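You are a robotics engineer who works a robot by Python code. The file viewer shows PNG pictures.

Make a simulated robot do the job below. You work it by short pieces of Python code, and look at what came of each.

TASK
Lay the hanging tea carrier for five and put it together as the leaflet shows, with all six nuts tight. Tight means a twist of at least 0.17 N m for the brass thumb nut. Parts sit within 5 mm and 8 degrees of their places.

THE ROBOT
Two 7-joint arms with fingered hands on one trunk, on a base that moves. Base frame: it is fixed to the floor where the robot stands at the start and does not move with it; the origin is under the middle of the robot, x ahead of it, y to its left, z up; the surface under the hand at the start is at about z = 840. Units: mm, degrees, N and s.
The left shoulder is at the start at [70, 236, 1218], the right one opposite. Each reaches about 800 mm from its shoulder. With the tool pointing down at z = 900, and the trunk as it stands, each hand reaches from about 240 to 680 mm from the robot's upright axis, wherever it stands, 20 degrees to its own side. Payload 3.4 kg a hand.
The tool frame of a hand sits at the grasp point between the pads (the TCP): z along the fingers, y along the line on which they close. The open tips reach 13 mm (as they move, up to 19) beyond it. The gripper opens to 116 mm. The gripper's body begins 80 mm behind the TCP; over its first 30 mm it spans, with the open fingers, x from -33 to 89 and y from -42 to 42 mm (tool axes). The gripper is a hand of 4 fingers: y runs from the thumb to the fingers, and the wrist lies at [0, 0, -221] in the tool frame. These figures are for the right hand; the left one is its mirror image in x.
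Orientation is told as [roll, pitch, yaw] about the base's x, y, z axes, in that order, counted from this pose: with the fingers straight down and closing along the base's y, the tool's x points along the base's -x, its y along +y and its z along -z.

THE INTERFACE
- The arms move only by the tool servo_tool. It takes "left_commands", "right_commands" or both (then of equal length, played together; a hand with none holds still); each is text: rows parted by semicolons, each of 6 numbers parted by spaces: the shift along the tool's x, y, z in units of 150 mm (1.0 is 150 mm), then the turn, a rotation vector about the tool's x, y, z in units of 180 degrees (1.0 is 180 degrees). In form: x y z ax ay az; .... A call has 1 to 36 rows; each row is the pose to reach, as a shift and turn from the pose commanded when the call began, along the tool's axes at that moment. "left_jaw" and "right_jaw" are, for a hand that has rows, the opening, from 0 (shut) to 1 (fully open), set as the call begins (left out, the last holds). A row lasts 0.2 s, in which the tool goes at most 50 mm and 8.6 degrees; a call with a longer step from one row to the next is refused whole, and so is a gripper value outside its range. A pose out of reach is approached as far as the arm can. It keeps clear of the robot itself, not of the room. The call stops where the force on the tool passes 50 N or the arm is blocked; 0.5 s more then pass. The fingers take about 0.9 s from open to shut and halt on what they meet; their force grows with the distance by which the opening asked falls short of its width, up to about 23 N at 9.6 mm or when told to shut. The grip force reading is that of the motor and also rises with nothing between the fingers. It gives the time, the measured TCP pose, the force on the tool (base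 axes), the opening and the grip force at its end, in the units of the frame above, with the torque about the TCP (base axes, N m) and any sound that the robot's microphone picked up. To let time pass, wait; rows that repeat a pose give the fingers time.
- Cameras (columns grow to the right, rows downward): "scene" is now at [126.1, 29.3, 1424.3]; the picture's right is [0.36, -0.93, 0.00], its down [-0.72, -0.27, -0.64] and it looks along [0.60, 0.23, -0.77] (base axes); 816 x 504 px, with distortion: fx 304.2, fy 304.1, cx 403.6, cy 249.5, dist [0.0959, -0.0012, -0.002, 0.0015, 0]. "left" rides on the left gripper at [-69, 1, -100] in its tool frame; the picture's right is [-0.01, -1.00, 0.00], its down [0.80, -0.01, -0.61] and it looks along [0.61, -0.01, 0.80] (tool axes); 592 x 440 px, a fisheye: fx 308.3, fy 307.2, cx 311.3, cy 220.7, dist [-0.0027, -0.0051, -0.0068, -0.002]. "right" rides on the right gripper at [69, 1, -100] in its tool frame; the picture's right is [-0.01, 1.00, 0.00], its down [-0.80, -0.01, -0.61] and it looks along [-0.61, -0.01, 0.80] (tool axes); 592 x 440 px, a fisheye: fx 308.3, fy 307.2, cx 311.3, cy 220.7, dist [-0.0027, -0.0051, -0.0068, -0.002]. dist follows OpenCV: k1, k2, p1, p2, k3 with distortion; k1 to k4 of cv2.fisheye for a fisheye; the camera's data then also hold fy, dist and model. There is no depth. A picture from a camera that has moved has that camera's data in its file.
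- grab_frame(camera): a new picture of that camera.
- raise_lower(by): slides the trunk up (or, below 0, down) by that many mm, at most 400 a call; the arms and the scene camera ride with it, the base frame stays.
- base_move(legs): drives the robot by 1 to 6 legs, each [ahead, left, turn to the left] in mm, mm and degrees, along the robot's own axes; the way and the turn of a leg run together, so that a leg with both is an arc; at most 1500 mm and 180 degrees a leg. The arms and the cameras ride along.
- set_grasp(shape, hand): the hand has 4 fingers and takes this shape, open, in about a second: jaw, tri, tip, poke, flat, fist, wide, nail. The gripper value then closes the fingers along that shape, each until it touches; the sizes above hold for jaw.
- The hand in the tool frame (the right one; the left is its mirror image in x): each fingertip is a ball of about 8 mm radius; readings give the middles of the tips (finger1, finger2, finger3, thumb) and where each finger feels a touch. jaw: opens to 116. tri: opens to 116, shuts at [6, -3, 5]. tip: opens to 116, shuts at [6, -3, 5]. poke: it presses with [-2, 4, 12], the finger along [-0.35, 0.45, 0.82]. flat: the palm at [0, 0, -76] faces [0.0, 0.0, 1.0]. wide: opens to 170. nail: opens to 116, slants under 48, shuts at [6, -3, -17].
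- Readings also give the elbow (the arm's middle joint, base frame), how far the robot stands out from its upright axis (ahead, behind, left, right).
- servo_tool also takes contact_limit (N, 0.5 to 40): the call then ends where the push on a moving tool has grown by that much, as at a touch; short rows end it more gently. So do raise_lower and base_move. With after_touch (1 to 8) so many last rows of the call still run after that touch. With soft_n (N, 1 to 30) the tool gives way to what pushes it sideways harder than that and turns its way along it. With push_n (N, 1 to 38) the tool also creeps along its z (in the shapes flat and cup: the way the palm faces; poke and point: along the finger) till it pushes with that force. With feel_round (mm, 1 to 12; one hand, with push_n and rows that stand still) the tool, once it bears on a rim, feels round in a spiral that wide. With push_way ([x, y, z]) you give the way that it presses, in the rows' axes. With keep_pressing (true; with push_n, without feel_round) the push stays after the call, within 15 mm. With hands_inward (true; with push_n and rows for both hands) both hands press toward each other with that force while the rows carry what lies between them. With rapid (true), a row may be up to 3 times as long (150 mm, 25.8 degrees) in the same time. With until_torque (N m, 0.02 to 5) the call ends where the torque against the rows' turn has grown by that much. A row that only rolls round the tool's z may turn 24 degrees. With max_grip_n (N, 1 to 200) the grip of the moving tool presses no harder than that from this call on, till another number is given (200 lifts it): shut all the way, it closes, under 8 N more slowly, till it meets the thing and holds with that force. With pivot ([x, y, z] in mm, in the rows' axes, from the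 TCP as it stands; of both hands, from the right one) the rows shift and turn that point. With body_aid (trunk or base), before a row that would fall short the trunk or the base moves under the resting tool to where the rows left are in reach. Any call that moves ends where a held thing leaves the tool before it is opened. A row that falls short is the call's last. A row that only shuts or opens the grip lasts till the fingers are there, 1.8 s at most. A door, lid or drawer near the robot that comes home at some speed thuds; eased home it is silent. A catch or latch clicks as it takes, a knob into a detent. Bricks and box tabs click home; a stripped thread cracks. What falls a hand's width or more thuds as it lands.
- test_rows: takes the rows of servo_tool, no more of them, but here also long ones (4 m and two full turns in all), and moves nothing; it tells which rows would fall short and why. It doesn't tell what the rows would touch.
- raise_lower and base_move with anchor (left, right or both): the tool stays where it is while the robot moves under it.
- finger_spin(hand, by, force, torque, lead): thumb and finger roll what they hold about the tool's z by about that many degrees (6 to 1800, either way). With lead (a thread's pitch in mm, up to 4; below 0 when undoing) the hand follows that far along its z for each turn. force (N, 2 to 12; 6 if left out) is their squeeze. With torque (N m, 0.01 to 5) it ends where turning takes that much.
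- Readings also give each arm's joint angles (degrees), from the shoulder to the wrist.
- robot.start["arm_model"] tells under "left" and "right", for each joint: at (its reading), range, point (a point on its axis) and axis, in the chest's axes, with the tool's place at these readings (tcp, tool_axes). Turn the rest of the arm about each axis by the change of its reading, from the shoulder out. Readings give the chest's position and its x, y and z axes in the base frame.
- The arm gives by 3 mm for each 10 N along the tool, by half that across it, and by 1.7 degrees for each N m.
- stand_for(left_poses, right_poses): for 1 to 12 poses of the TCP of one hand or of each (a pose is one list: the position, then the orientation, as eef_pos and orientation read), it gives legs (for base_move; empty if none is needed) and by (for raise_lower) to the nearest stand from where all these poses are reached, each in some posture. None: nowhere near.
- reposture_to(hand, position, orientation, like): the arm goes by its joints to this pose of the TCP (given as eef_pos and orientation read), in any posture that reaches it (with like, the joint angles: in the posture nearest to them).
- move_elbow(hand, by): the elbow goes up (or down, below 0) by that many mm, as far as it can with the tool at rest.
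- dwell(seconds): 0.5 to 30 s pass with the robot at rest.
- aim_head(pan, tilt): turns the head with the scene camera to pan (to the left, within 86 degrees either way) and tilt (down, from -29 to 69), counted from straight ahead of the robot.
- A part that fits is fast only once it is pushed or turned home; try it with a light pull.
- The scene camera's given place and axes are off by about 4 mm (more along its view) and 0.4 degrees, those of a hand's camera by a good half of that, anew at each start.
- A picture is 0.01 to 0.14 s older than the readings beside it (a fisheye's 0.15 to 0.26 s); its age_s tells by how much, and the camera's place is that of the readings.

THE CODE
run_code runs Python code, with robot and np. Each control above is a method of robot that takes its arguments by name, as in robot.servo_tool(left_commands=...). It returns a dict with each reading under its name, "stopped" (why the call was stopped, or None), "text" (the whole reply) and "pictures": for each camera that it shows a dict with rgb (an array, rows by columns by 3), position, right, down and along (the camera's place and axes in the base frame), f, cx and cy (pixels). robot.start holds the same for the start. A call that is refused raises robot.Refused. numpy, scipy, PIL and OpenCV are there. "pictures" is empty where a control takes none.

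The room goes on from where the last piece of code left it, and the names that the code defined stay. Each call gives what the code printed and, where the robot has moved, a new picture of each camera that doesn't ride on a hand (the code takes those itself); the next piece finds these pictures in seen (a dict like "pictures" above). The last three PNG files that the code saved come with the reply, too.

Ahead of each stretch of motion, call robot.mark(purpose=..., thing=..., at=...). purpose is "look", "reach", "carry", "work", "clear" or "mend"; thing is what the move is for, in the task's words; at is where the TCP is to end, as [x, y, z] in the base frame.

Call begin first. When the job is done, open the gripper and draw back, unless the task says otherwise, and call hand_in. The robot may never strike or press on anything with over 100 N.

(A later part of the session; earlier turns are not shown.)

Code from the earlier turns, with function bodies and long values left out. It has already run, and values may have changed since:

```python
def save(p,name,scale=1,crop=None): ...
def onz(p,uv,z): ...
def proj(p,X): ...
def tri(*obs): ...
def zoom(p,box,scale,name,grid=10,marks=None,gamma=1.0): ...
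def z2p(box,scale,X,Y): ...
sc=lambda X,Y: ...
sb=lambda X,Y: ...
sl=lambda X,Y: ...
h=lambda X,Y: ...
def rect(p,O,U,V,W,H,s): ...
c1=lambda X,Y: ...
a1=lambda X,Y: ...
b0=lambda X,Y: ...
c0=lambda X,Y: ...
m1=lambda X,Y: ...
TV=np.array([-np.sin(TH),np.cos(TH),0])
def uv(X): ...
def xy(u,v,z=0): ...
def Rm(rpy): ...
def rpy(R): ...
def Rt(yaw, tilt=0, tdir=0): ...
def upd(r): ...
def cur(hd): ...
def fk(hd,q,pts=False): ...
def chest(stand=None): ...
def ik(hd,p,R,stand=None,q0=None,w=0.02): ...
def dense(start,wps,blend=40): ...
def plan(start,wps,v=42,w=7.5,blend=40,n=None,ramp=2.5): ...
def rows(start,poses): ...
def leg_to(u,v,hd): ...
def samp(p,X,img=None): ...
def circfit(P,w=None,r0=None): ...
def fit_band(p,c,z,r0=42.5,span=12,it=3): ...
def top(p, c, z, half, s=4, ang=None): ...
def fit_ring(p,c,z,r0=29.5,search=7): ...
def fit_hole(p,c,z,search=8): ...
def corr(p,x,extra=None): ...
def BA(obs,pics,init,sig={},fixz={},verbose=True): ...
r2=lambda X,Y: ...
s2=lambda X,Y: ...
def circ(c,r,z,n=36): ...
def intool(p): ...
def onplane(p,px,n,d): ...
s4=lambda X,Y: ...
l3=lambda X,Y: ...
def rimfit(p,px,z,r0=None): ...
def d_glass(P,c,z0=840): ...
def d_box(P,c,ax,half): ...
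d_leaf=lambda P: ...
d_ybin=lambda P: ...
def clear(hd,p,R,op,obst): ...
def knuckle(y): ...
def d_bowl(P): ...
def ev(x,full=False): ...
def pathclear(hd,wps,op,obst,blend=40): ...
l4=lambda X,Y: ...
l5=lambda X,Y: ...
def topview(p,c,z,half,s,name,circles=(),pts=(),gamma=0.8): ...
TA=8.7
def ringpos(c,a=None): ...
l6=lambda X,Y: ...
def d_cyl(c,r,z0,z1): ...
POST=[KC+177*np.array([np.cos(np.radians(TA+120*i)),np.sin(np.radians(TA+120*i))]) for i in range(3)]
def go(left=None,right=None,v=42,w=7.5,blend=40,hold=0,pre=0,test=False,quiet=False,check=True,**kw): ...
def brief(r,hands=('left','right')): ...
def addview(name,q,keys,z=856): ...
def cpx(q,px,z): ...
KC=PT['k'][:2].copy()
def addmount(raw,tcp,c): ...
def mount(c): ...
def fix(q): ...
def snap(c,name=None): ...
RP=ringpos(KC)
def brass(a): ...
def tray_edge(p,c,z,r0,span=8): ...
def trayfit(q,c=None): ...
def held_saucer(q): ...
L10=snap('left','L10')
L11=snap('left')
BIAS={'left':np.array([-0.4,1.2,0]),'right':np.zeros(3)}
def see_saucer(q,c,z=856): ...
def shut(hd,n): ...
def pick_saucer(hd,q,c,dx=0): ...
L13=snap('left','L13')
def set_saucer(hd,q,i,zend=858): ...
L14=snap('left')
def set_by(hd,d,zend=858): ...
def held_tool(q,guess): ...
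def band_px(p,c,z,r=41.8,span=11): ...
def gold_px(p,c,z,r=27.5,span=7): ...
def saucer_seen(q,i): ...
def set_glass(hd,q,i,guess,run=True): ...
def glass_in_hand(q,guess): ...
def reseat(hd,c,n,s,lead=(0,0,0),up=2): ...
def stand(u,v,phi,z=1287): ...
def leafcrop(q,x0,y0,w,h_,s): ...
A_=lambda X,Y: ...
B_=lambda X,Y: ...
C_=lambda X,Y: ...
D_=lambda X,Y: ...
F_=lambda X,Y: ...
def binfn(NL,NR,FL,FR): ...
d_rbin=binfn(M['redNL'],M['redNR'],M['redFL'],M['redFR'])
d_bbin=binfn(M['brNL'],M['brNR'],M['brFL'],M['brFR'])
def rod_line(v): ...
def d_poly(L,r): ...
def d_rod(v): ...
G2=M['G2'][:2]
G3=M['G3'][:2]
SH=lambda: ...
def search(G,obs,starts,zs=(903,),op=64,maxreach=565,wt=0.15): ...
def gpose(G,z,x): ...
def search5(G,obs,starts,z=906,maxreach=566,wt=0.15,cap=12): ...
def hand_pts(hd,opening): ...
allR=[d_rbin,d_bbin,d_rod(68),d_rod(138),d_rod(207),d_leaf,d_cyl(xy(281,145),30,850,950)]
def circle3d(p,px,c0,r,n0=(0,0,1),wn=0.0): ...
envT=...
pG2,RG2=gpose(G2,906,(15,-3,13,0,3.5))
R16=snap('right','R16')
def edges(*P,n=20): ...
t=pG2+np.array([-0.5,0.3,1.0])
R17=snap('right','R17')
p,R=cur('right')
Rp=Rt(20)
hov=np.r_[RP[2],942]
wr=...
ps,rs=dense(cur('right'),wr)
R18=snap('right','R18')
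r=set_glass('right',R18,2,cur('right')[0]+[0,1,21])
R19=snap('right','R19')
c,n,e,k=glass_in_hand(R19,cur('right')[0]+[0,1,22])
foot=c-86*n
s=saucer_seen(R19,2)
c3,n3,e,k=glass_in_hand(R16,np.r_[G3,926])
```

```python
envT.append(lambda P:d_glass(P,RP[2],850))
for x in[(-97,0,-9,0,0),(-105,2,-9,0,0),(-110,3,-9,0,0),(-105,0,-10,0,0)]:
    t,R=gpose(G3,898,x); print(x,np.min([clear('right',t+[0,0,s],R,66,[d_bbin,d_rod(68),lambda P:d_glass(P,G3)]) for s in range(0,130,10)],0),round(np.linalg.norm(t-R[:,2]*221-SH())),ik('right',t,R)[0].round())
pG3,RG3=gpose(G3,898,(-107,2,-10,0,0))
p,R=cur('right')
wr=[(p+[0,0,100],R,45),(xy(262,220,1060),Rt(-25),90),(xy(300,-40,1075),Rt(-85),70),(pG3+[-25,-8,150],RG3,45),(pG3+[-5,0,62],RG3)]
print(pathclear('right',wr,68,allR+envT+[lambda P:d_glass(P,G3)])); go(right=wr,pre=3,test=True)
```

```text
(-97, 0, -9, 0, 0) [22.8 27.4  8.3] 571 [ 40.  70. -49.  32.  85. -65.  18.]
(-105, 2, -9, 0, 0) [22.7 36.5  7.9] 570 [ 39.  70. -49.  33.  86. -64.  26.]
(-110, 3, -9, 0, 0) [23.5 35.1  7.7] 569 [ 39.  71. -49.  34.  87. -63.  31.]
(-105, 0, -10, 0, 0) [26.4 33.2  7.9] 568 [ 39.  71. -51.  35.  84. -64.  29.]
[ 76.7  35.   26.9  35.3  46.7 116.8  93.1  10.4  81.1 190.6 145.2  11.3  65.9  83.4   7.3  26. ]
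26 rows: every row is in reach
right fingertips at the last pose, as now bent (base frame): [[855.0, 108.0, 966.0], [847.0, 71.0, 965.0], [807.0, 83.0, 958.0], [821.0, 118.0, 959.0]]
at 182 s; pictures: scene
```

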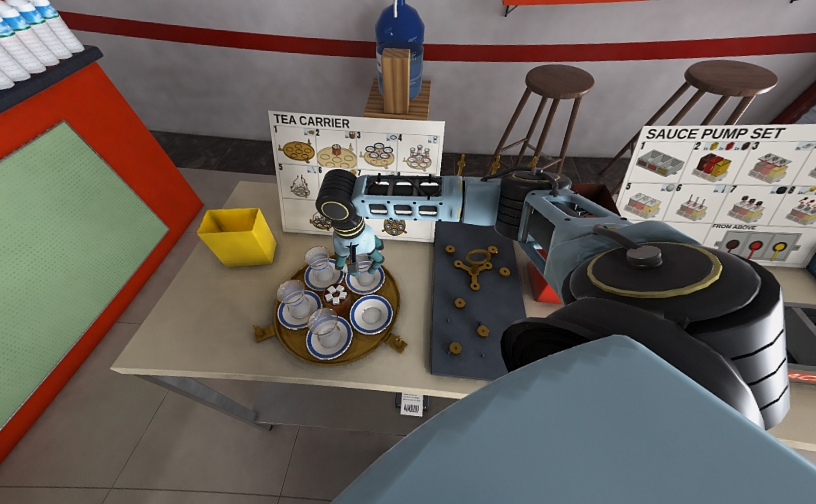

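```python
robot.mark(purpose='reach',thing='fifth tea glass (after letting go of the fourth)',at=list(pG3))
r=go(right=wr,pre=3,right_jaw=68/116); print(r['right_elbow'])
R20=snap('right','R20'); save(R20,'a.png',2); S15=snap('scene','S15')
c,n,e,k=glass_in_hand(R20,np.r_[G3,926]); print(c,np.round(n,3).tolist(),e,k)
```

```text
right pos [830.9, 96.1, 967.4] rpy [9.9, 1.8, -106.5] F [-0.1, -0.5, -0.2] T [0.01, 0.03, 0.0] w 67.1 gf 0.0 q [42, 84, -57, 51, 91, -66, 37]
  t 190.4 chest z 1287.4 []
[501.5, 29.9, 1257.0]
[839.7  94.7 929.6] [0.005, -0.0, 1.0] 0.09 77
at 190 s; pictures: scene, a.png
```

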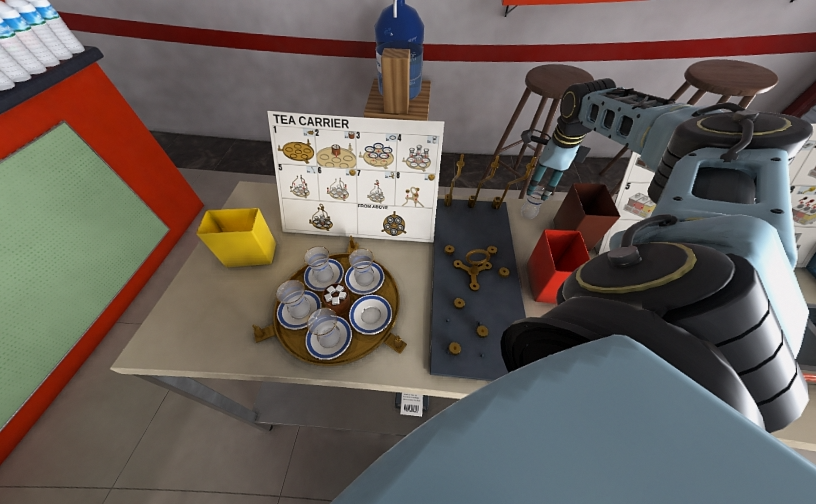

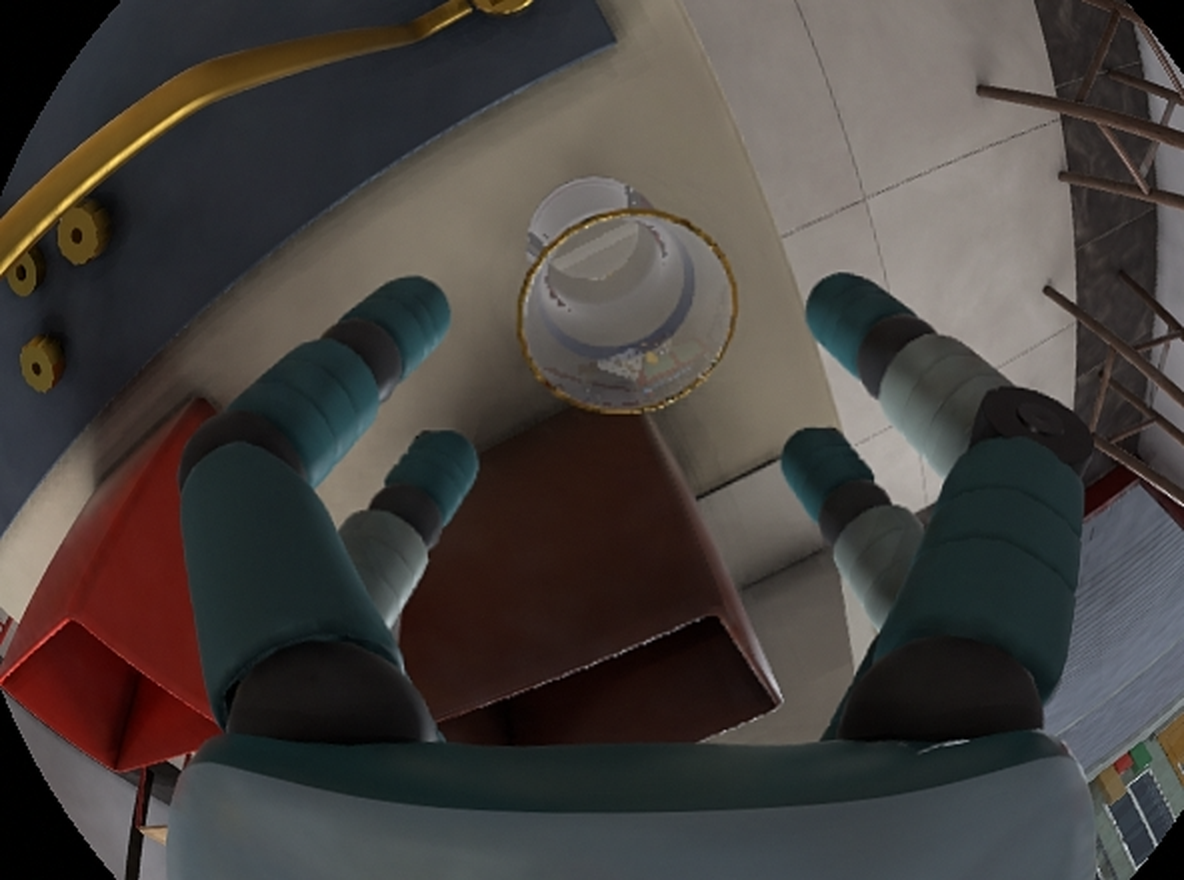

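```python
g=np.r_[c[:2],c[2]-30]-RG3@BIAS['right']; t=g-RG3[:,2]*5
r=go(right=[(t+[0,0,32],RG3,10),(t,RG3)],v=20)
r=upd(robot.servo_tool(right_commands='0 0 0 0 0 0; 0 0 0 0 0 0',right_jaw=0.0,max_grip_n=9)); brief(r,['right']); print(r['right_fingertips'])
R21=snap('right','R21'); save(R21,'b.png',2)
c,n,e,k=glass_in_hand(R21,np.r_[G3,927]); print(c,np.round(n,3).tolist(),e,k)
assert r['right_grip_width']>17 and '-]' not in r['text'].split('right_touch')[1].split('\n')[0]
p,R=cur('right'); Rp=Rm([3,1,-100]); hov=np.r_[RP[1],939]
wr=[(p+[-3,-2,100],R,30),(p+[-30,-12,172],Rm([6,1,-104]),45),(xy(290,-35,1075),Rp,75),(xy(235,220,1065),Rp,70),(hov+[5,-20,85],Rp,45),(hov+[0,0,25],Rp,12),(hov,Rp)]
ps,rs=dense(cur('right'),wr); foot=ps+rs.as_matrix()[:,:,2]*42; cl=pathclear('right',wr,26,allR+envT); cg=[round(f(foot).min()-26) for f in allR+envT]; print(cl,'glass',cg)
assert cl.min()>8 and min(cg)>10
robot.mark(purpose='carry',thing='fifth tea glass',at=list(hov-[0,0,25]))
r=go(right=wr,v=38)
R22=snap('right','R22'); save(R22,'a.png',2)
set_glass('right',R22,1,cur('right')[0]+[0,0,25],run=False)
```

```text
right pos [838.4, 94.4, 902.2] rpy [10.0, 2.0, -106.5] F [-0.1, -0.3, -0.8] T [-0.02, -0.02, 0.01] w 67.1 gf 0.1 q [41, 72, -57, 35, 91, -61, 29]
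  t 192.1 chest z 1287.4 []
right pos [838.5, 94.6, 901.8] rpy [10.0, 2.0, -106.5] F [0.1, 0.4, 0.0] T [0.01, -0.02, 0.0] w 23.3 gf 8.8 q [41, 72, -57, 35, 91, -61, 29]
  t 194.6 chest z 1287.4 ['right_touch: [[13.7, 13.8, 1.9], [-14.8, 14.6, 2.0], [-13.6, -14.3, 2.7], [16.0, -12.6, 2.6]]']
[[18.9, 17.8, 3.8], [-19.0, 18.1, 3.3], [-20.4, -18.4, 4.9], [18.5, -16.5, 4.5]]
[837.6  94.2 929.2] [-0.058, -0.015, 0.998] 0.1 66
[ 87.1  23.5  36.9  64.1  79.1 187.1 102.4  45.8 174.6 200.9  65.4 101.4 100.2  29.5  32.1] glass [34, 34, 66, 107, 122, 187, 49, 30, 182, 212, 64, 108, 110, 50, 45]
right pos [417.2, 442.8, 937.2] rpy [3.3, 0.8, -100.2] F [-1.0, 0.8, -0.6] T [-0.04, 0.06, 0.0] w 23.5 gf 9.0 q [40, 50, -59, 118, 56, -96, 122]
  t 201.1 chest z 1286.6 ['right_touch: [[15.2, 14.3, 2.3], [-15.0, 14.2, 1.9], [-15.5, -14.2, 2.7], [16.1, -12.1, 3.1]]']
rim [419.6 442.7 965.8] n [0.027, -0.016, 1.0] 0.11 73 foot [417.3 444.  879.9] saucer [418.4 443.6]
new rpy [   5.     0.2 -100.2] tcp at seat [416.7 443.3 907.3]
at 201 s; pictures: scene, b.png, a.png
```

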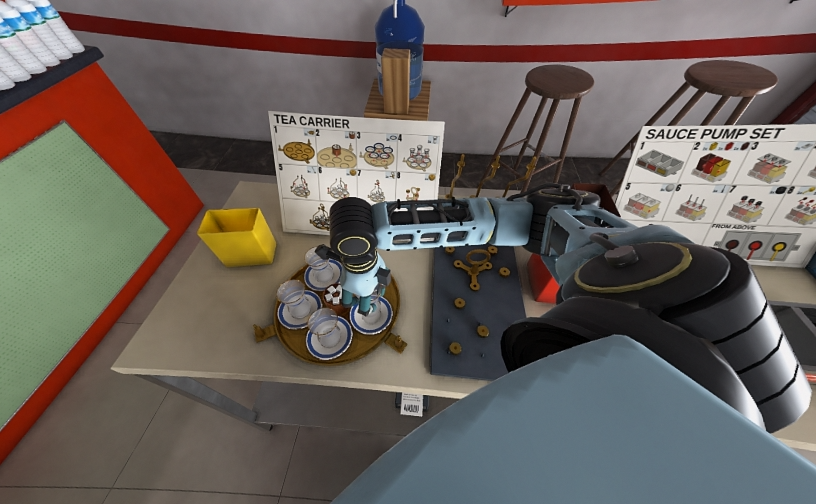

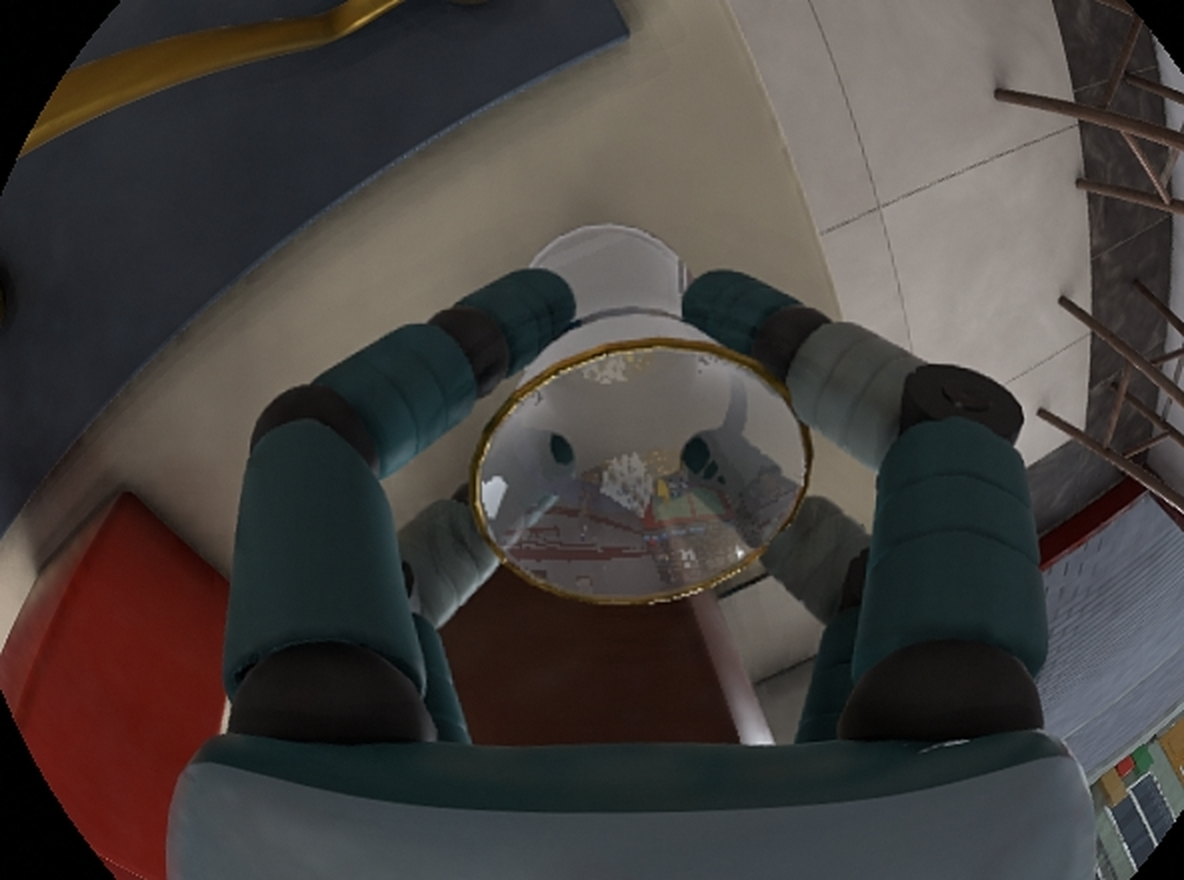

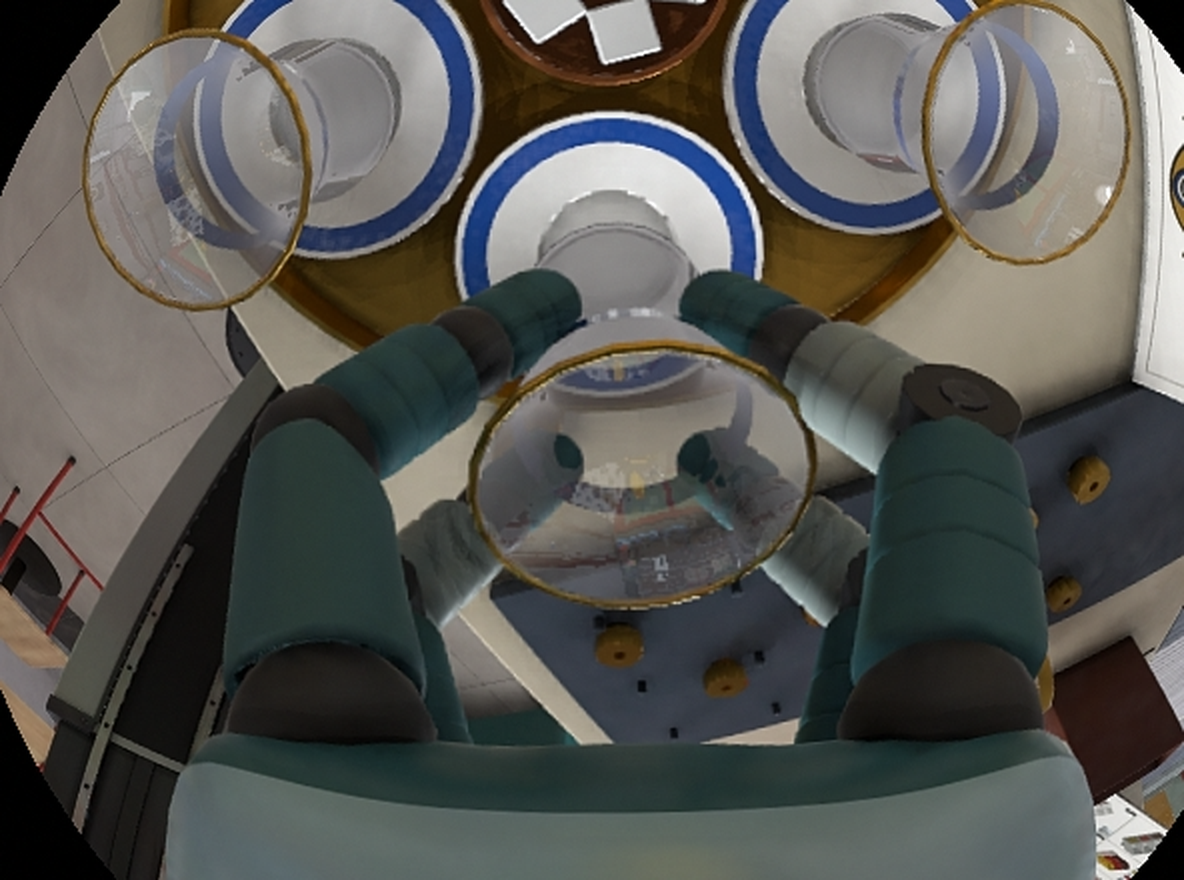

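```python
r=set_glass('right',R22,1,cur('right')[0]+[0,0,25])
R23=snap('right','R23'); c,n,e,k=glass_in_hand(R23,cur('right')[0]+[2,0,28]); foot=c-86*n; s=saucer_seen(R23,1); print(np.round(n,3).tolist(),'foot',foot,'saucer',s)
zoom(R19,(0,270,110,430),8,'a.png',gamma=0.6); zoom(R17,(510,300,592,430),9,'b.png',gamma=0.6); zoom(fix(L14),(15,110,150,230),9,'c.png',gamma=0.7)
```

```text
rim [419.6 442.7 965.8] n [0.027, -0.016, 1.0] 0.11 73 foot [417.3 444.  879.9] saucer [418.4 443.6]
new rpy [   5.     0.2 -100.2] tcp at seat [416.7 443.3 907.3]
right pos [419.0, 446.1, 909.5] rpy [4.5, 0.7, -100.2] F [-0.2, 0.5, -0.3] T [0.0, 0.02, -0.04] w 23.7 gf 9.1 q [40, 48, -63, 115, 52, -93, 122]
  t 203.4 chest z 1286.2 ['right_touch: [[15.2, 13.3, 1.6], [-15.5, 14.2, 2.4], [-14.9, -14.5, 2.6], [17.0, -11.9, 2.4]]', "stopped in row 7 (right hand): the force on the tool changed by as much as was asked; the commanded pose now lies on the row's line, as far along as the tool got"]
[0.0, -0.003, 1.0] foot [420.8 446.7 852.8] saucer [420.6 444. ]
at 203 s; pictures: scene, a.png, b.png, c.png
```

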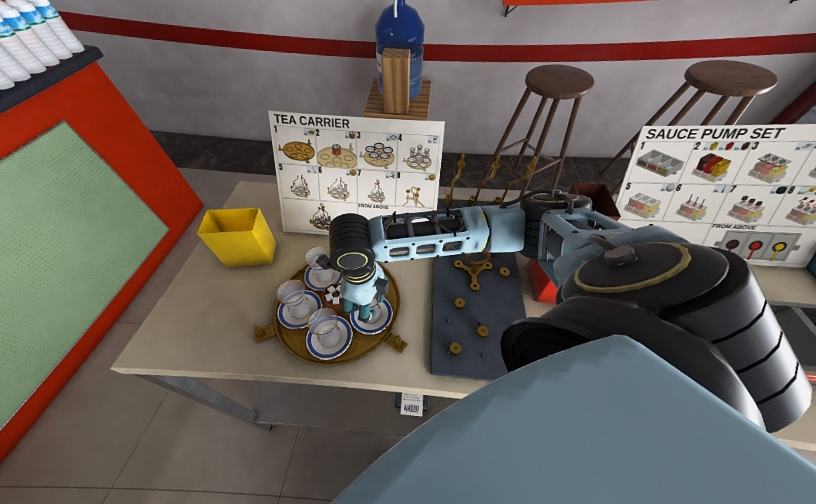

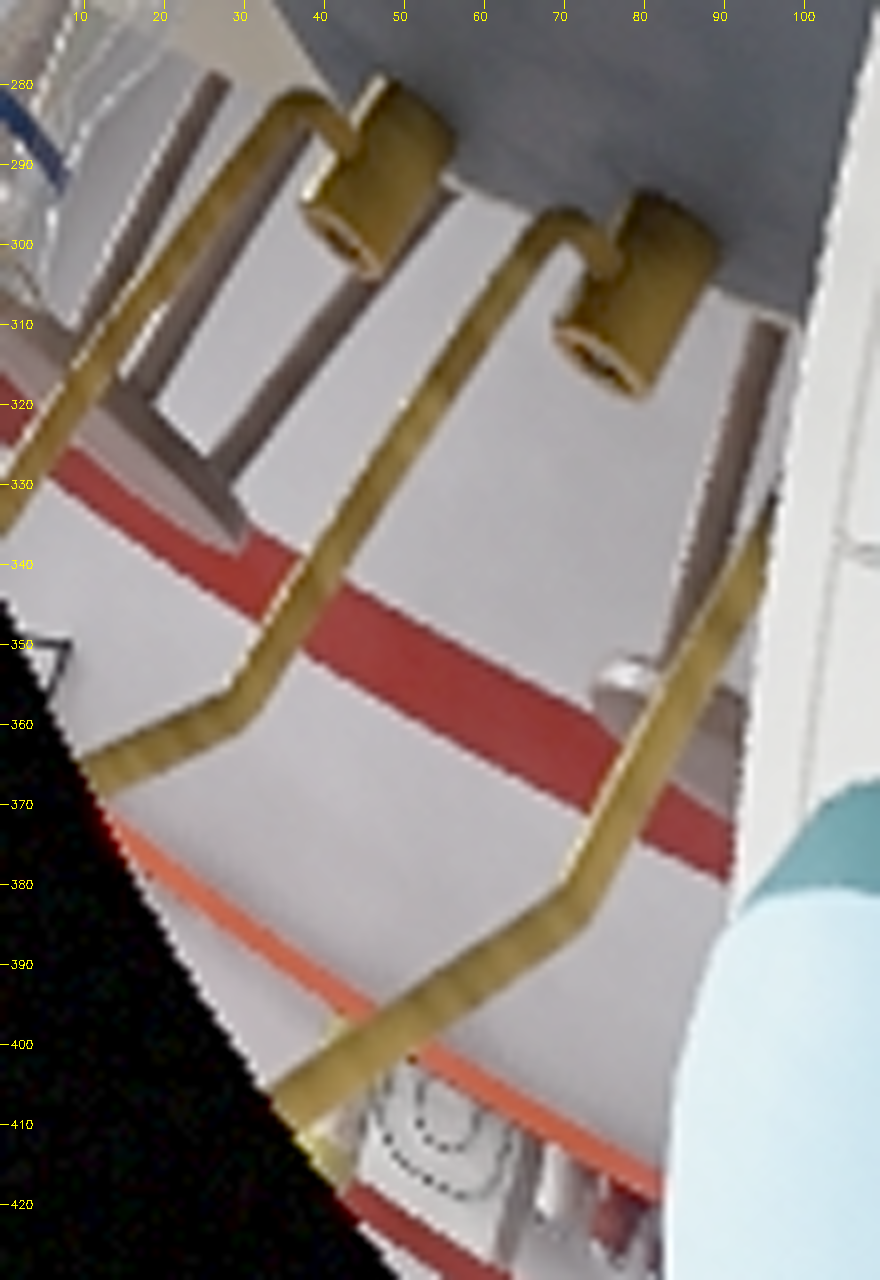

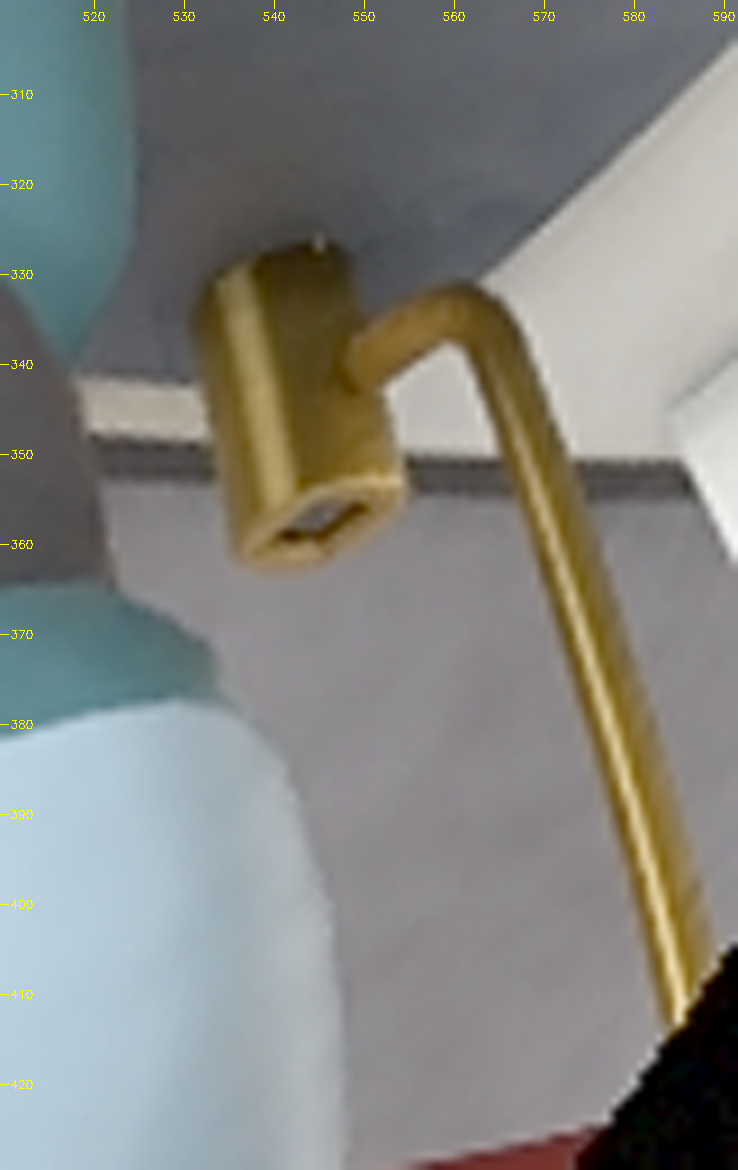

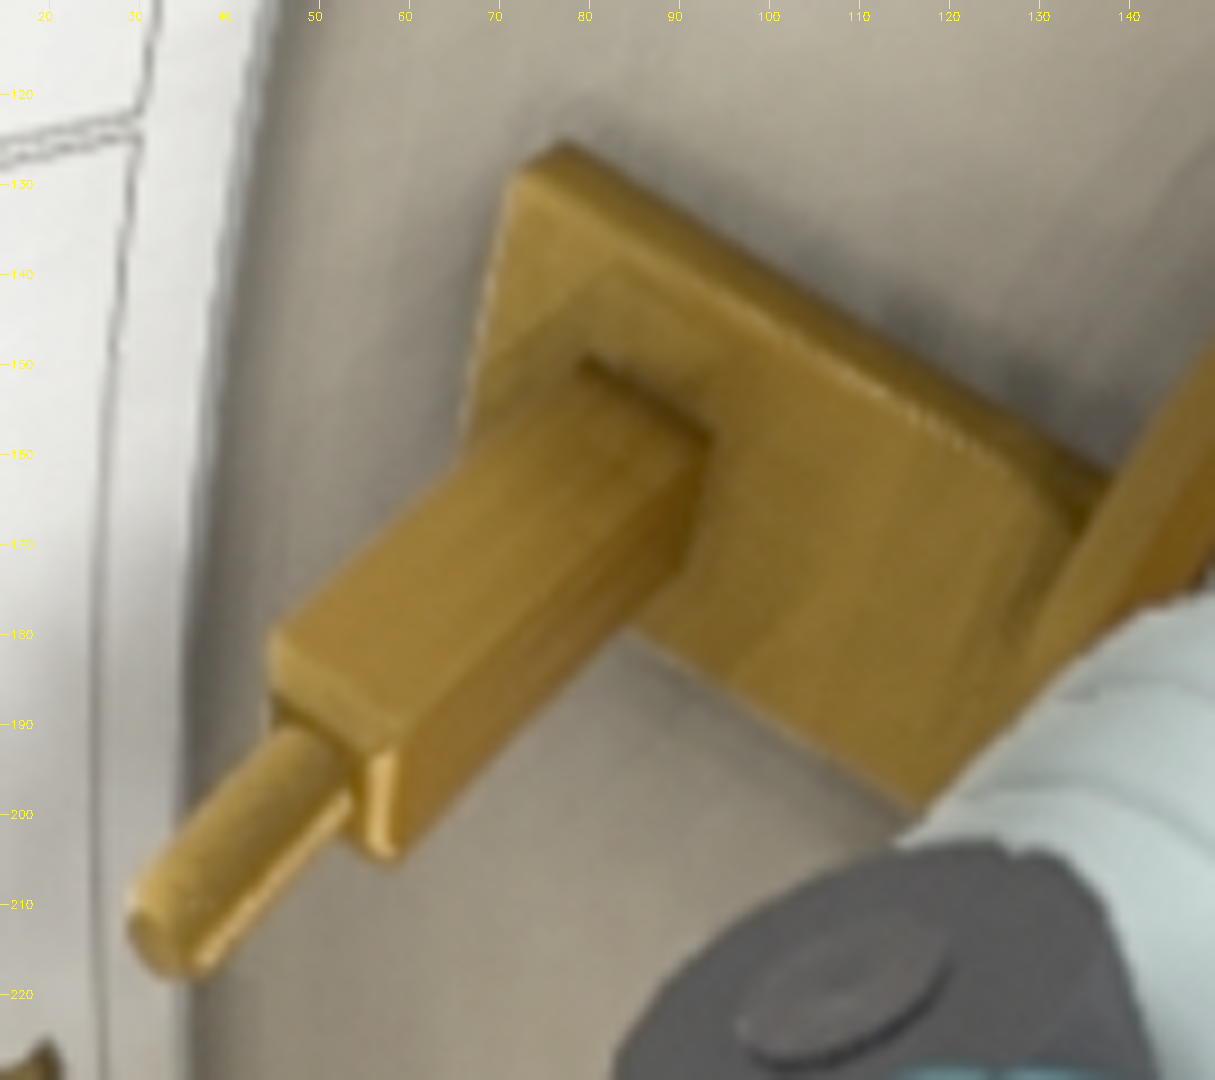

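```python
p,R=cur('right')
r=go(right=[(p+[-0.2,-2.5,0.3],R)],v=5)
R23=snap('right','R23'); c,n,e,k=glass_in_hand(R23,cur('right')[0]+[2,0,28]); foot=c-86*n; s=saucer_seen(R23,1); print(np.round(n,3).tolist(),'foot',foot,'saucer',s)
def onv(q,px,v): return np.array([uv(X) for X in onplane(q,px,TV,v)])
a=lambda X,Y:z2p((0,270),8,X,Y); b=lambda X,Y:z2p((510,300),9,X,Y); cc=lambda X,Y:z2p((15,110),9,X,Y)
print('r2 top,bottom,foot,bend1,diag',onv(R19,[a(598,365),a(673,230),a(562,218),a(238,712),a(100,780)],137.5))
print('r1 vert,bend1,diag',onv(R19,[a(760,545),a(578,905),a(300,1100)],207.5))
print('r3 top,bottom,foot,vert',onv(R19,[a(340,243),a(415,115),a(298,100),a(10,505)],67.5))
print('r2 in R17 top,bottom,link,foot,vert',onv(R17,[b(321,522),b(272,285),b(365,362),b(478,298),b(680,1000)],137.5))
print('r3 in R20',onv(R20,[h(0,250),h(110,150),h(205,82),h(410,35),h(500,-5)],67.5))
L14f=fix(L14); L11f=fix(L11); L10f=fix(L10); L13f=fix(L13)
for n_,ob in[('tip',[(L14f,cc(163,945)),(L10f,h(1140,233)),(L13f,h(121,356))]),('tabcorner',[(L14f,cc(512,180)),(L10f,h(1069,158))])]:
    X,e=tri(*ob); print(n_,X,e,uv(X))
X,e=tri((L14f,cc(163,945)),(L10f,h(1140,233)),(L13f,h(121,356))); v0=uv(X)[1]
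print('post right face: base corners, top corners',onv(L14f,[cc(583,358),cc(712,440),cc(272,640),cc(403,722),cc(275,692),cc(385,750)],v0-5))
print('stud edges',onv(L14f,[cc(130,890),cc(215,960),cc(290,735),cc(360,790)],v0))
```

```text
right pos [416.4, 441.7, 911.0] rpy [4.6, 0.7, -100.2] F [-0.4, 0.0, -0.1] T [0.0, 0.03, 0.0] w 23.5 gf 8.9 q [40, 49, -63, 116, 52, -93, 122]
  t 204.5 chest z 1286.3 ['right_touch: [[14.5, 13.6, 2.0], [-15.5, 13.7, 1.9], [-14.7, -14.4, 2.9], [16.0, -12.0, 2.1]]']
[-0.012, -0.008, 1.0] foot [418.9 442.5 854. ] saucer [418.1 441.9]
r2 top,bottom,foot,bend1,diag [[ 525.7  137.5  883. ]
 [ 526.8  137.5  852.3]
 [ 496.4  137.5  871.5]
 [ 476.6  137.5  980.3]
 [ 452.   137.5 1005.7]]
r1 vert,bend1,diag [[ 487.   207.5  913.8]
 [ 477.8  207.5  978.7]
 [ 430.   207.5 1027.3]]
r3 top,bottom,foot,vert [[526.1  67.5 883. ]
 [526.4  67.5 851.4]
 [495.8  67.5 872.3]
 [478.6  67.5 974.2]]
r2 in R17 top,bottom,link,foot,vert [[457.4 137.5 920.1]
 [458.  137.5 898.2]
 [449.4 137.5 910.5]
 [436.3 137.5 912.9]
 [427.2 137.5 972.2]]
r3 in R20 [[ 450.6   67.5 1006.3]
 [ 464.7   67.5  990.6]
 [ 477.3   67.5  978.7]
 [ 494.6   67.5  868.3]
 [ 525.2   67.5  841.7]]
tip [601.4 552.2 891.2] [0.8 1.  0.6] [341.5 460.8 891.2]
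tabcorner [617.4 545.6 842.6] [1.5 1.5] [356.3 451.9 842.6]
post right face: base corners, top corners [[347.  455.8 848. ]
 [337.  455.8 848. ]
 [346.6 455.8 877.1]
 [337.6 455.8 876.7]
 [344.2 455.8 879.7]
 [337.2 455.8 878.7]]
stud edges [[345.2 460.8 890.6]
 [338.9 460.8 890.9]
 [344.6 460.8 877.4]
 [339.3 460.8 877.7]]
at 204 s; pictures: scene
```

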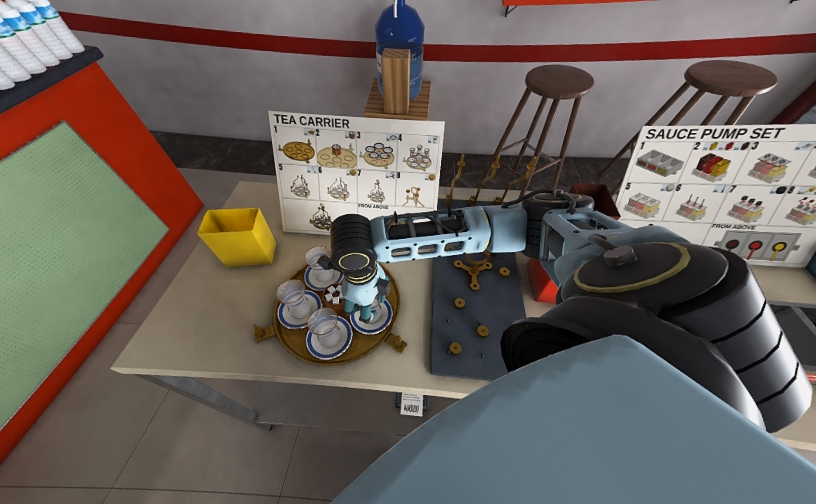

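```python
envT.append(lambda P:d_glass(P,RP[1],850))
def rod_line(v): return np.array([xy(526.5,v,870),xy(496,v,871),xy(477,v,979),xy(388.5,v,1066),xy(387,v,1118)])
def d_rod(v):
    f=d_poly(rod_line(v),4); g=d_cyl(xy(388,v),11,1093,1098); s=d_cyl(xy(526.5,v),11,851,883); return lambda P:np.minimum(np.minimum(f(P),g(P)),s(P))
RR=Rt(-171.8); tr3=xy(489.5,67.5,988.5)
allR=[d_rbin,d_bbin,d_rod(67.5),d_rod(137.5),d_rod(207.5),d_leaf,d_cyl(xy(281,145),30,850,950)]
p,R=cur('right')
wr=[(p+[0,0,110],R,50),(xy(290,220,1160),Rt(-135),70),(tr3+[-8,0,172],RR,45),(tr3+[0,0,48],RR)]
print(pathclear('right',wr,68,allR+envT))
robot.mark(purpose='reach',thing='first rod (after letting go of the fifth glass)',at=list(tr3))
r=go(right=wr,pre=3,right_jaw=64/116); print(r['right_elbow'])
R24=snap('right','R24'); S16=snap('scene','S16'); save(R24,'a.png',2); zoom(S16,(250,230,430,380),7,'b.png')
```

```text
[143.  123.6  29.8  25.3  27.2 118.3 156.5  42.7 160.4 190.8  52.   94.2  89.4  12.7  17.6   8.2]
right pos [804.4, 185.9, 1036.0] rpy [0.5, 0.2, -171.8] F [0.0, -0.3, -0.7] T [0.01, 0.01, 0.02] w 63.7 gf 0.1 q [53, 73, -41, 51, 73, -94, 108]
  t 210.5 chest z 1289.2 []
[517.8, 75.6, 1246.9]
at 211 s; pictures: scene, a.png, b.png
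```

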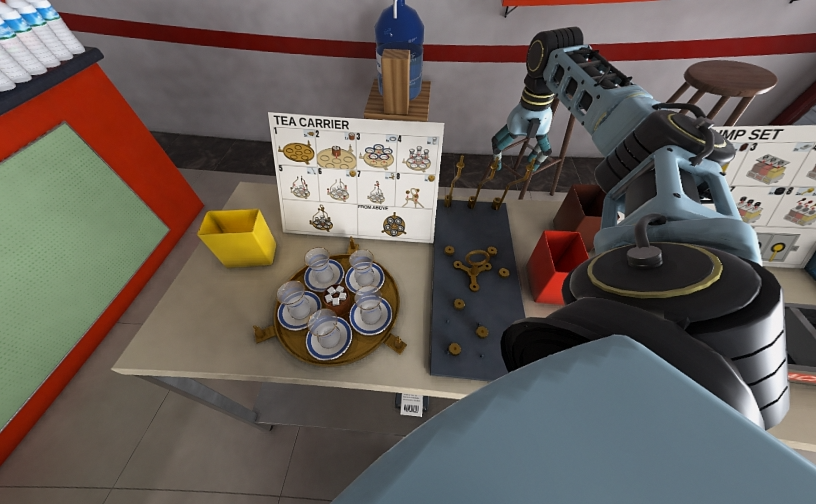

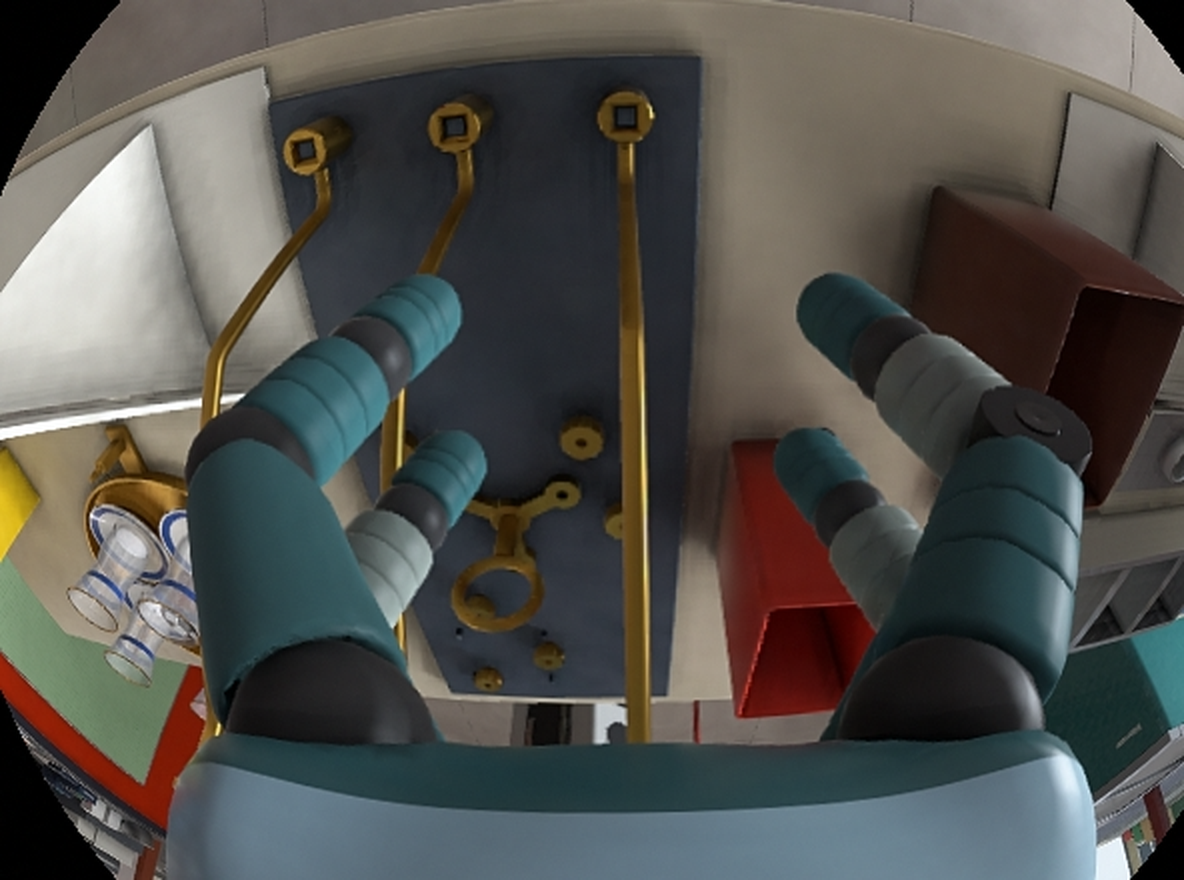

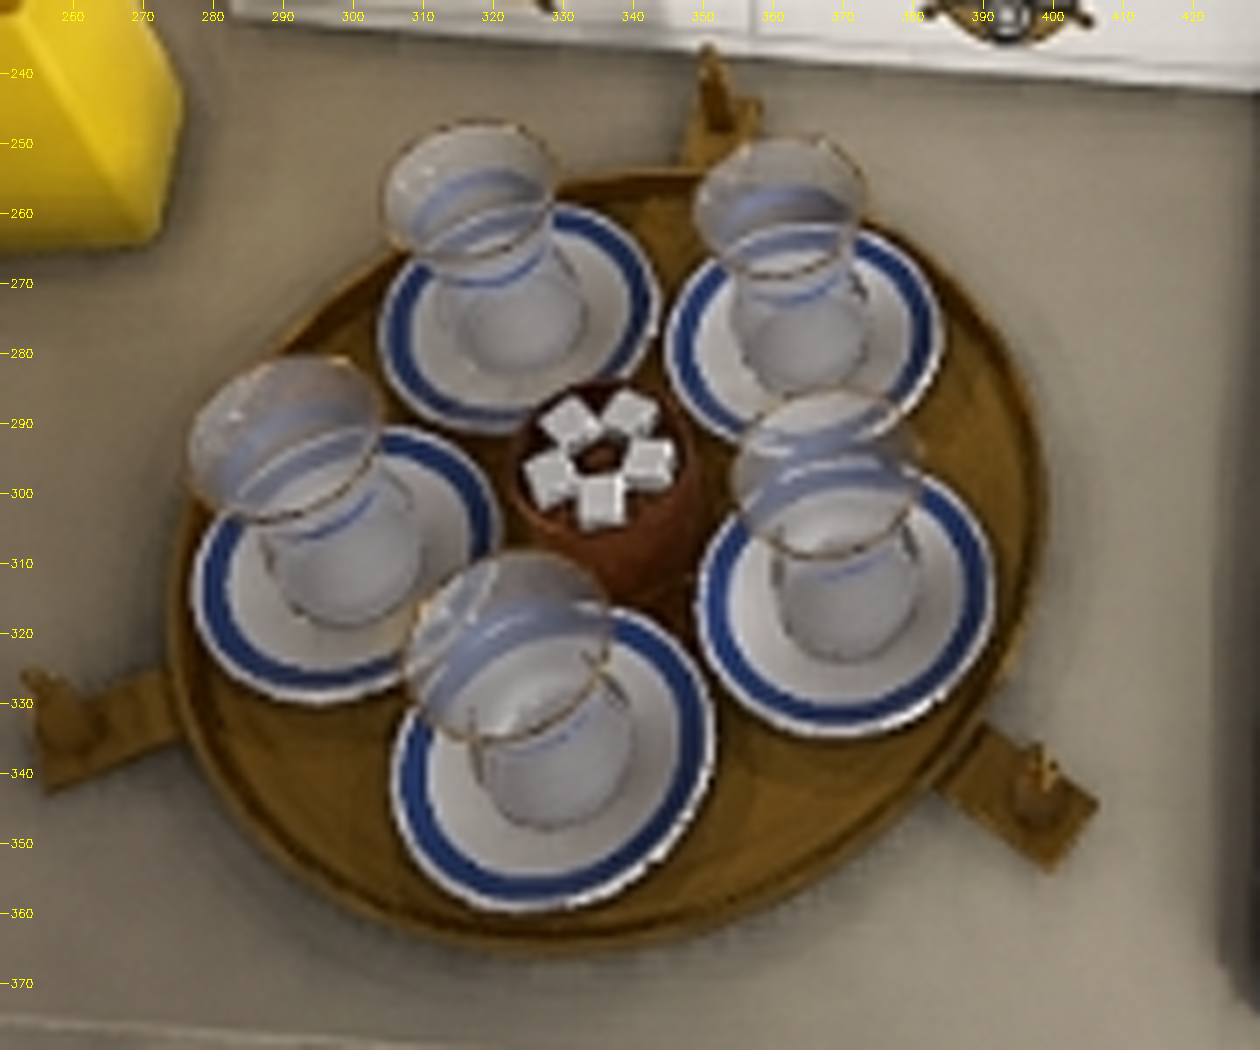

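```python
zoom(R24,(90,30,350,230),6,'a.png',gamma=0.7,marks=proj(R24,np.r_[edges(*rod_line(67.5),n=12),edges(*rod_line(137.5),n=12),edges(*rod_line(207.5),n=12)]))
print([uv(X) for X in onz(R24,[h(625.5,117),h(455,126),h(306,151)],883)], uv(cur('right')[0]))
print('leaflet stand edge',[uv(X) for X in onz(R24,[h(265,70),h(312,330)],843)])
```

```text
[array([526.8,  65.9, 883. ]), array([527.1, 135. , 883. ]), array([525.8, 204.4, 883. ])] [ 490.1   69.3 1036. ]
leaflet stand edge [array([568.9, 243.1, 843. ]), array([417.8, 245.9, 843. ])]
at 211 s; pictures: a.png
```

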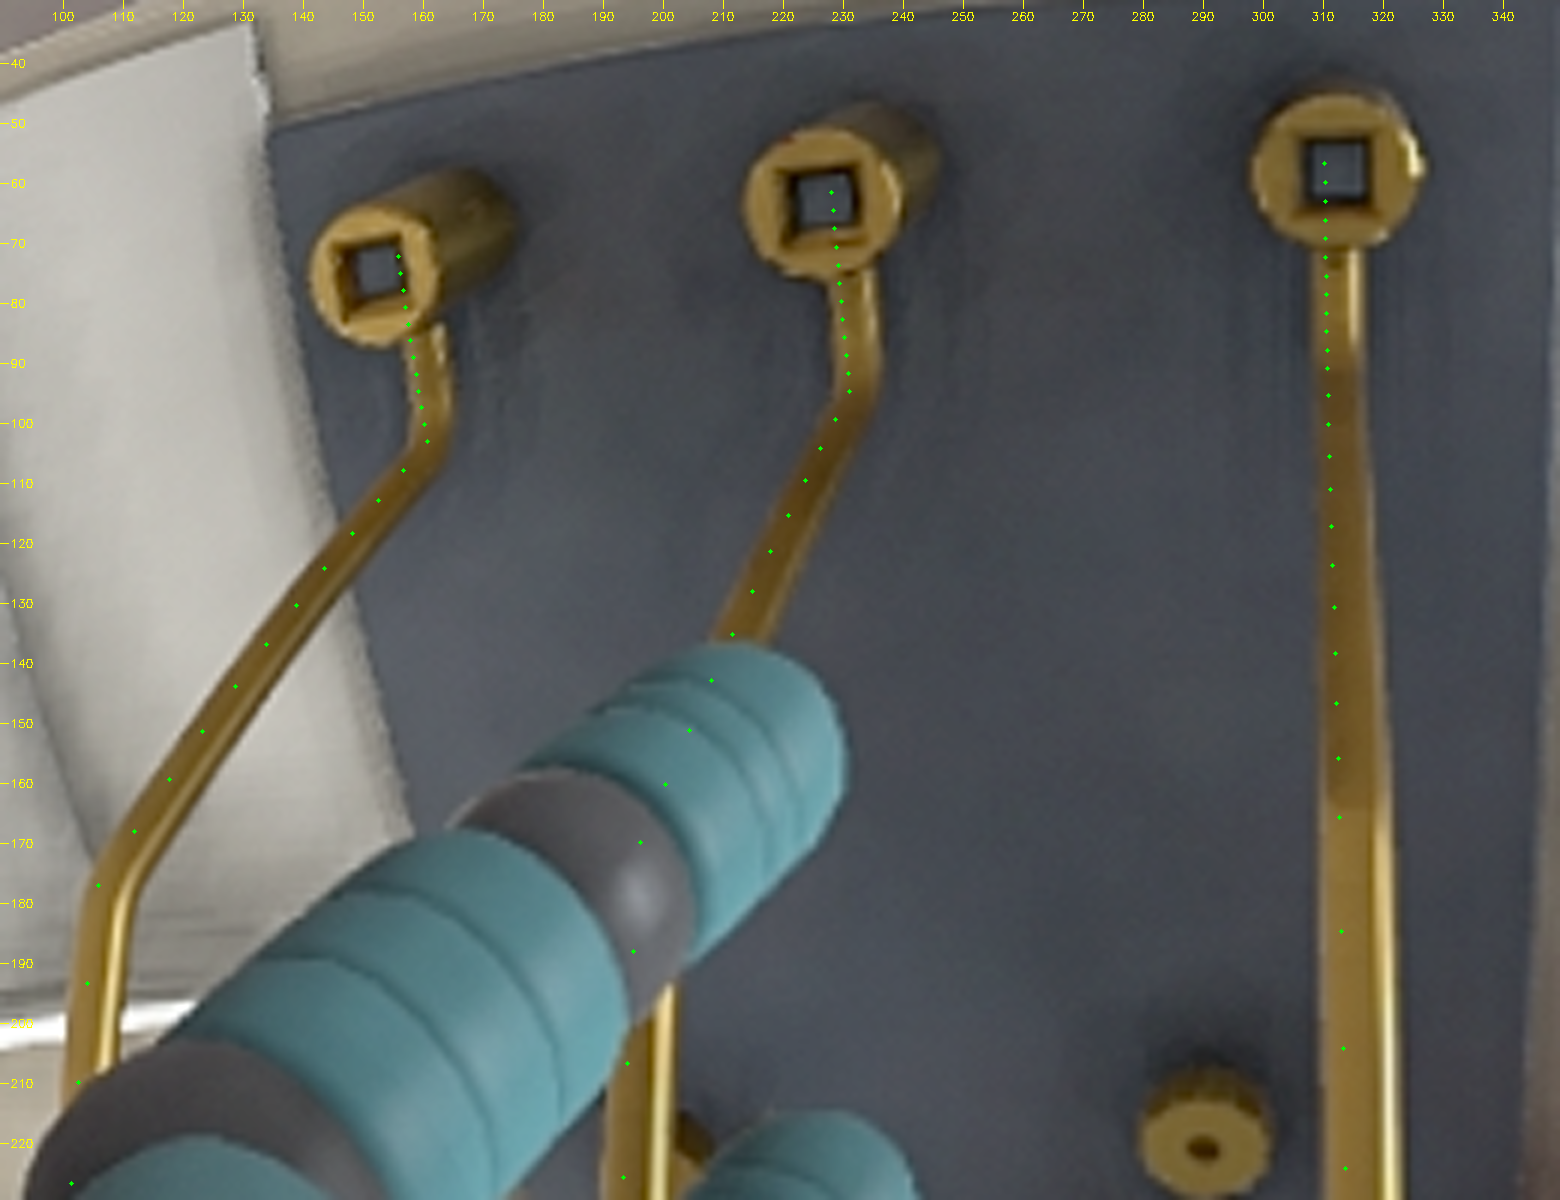

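```python
import inspect
print(cur('right'))
S=snap('scene','S_now'); Rr=snap('right','R_now')
print(Rr.keys())
print(POST, KC, TA)
```

```text
(array([ 804.4,  185.9, 1036. ]), array([[ 1. ,  0.1,  0. ],
       [ 0.1, -1. , -0. ],
       [ 0. ,  0. , -1. ]]))
dict_keys(['position', 'right', 'down', 'along', 'f', 'cx', 'cy', 'fy', 'dist', 'model', 'age_s', 'rgb', 'raw', 'cam', 'tcp'])
[array([603.3, 555.9]), array([317.6, 667.3]), array([364. , 364.2])] [430.5 528.4] 8.7
at 211 s; pictures: none, as the robot has not moved
```

```python
save(S,'S_now',2); save(Rr,'R_now',2)
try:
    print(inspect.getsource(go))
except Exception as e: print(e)
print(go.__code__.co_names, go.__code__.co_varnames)
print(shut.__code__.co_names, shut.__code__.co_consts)
print(tr3, RR)
print(rod_line(67.5))
```

```text
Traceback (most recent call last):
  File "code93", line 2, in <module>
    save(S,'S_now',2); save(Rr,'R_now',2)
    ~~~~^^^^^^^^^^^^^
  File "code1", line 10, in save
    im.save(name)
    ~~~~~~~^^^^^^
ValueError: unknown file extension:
at 211 s; pictures: none, as the robot has not moved
```

```python
save(S,'S_now.png',2); save(Rr,'R_now.png',2)
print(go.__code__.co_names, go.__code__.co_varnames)
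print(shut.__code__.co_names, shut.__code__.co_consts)
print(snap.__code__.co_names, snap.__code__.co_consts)
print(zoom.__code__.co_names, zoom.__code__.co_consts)
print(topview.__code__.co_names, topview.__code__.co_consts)
print(tr3, RR)
print(rod_line(67.5))
```

```text
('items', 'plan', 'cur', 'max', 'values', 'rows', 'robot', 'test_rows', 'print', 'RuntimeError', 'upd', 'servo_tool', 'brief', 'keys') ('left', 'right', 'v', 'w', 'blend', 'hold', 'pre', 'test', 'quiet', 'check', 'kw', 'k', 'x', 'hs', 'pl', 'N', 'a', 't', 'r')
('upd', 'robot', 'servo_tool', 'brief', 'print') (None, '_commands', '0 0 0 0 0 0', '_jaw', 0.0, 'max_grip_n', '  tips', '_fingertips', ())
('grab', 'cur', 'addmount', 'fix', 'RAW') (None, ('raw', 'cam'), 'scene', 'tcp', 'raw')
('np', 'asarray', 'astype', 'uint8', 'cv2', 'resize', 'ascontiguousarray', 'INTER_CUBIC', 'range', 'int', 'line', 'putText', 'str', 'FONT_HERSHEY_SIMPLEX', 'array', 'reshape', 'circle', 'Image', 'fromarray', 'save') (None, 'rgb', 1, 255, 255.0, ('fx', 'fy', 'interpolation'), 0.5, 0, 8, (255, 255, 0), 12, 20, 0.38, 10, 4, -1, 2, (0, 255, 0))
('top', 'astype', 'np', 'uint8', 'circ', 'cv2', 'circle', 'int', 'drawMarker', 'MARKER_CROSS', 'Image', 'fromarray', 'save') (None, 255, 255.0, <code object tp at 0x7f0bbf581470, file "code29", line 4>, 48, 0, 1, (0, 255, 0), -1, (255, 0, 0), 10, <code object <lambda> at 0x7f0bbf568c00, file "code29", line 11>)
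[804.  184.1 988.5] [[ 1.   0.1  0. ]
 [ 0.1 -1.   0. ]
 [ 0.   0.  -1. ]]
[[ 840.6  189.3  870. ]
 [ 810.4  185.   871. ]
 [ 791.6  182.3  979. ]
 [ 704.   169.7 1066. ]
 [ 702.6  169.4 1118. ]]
at 211 s; pictures: S_now.png, R_now.png
```

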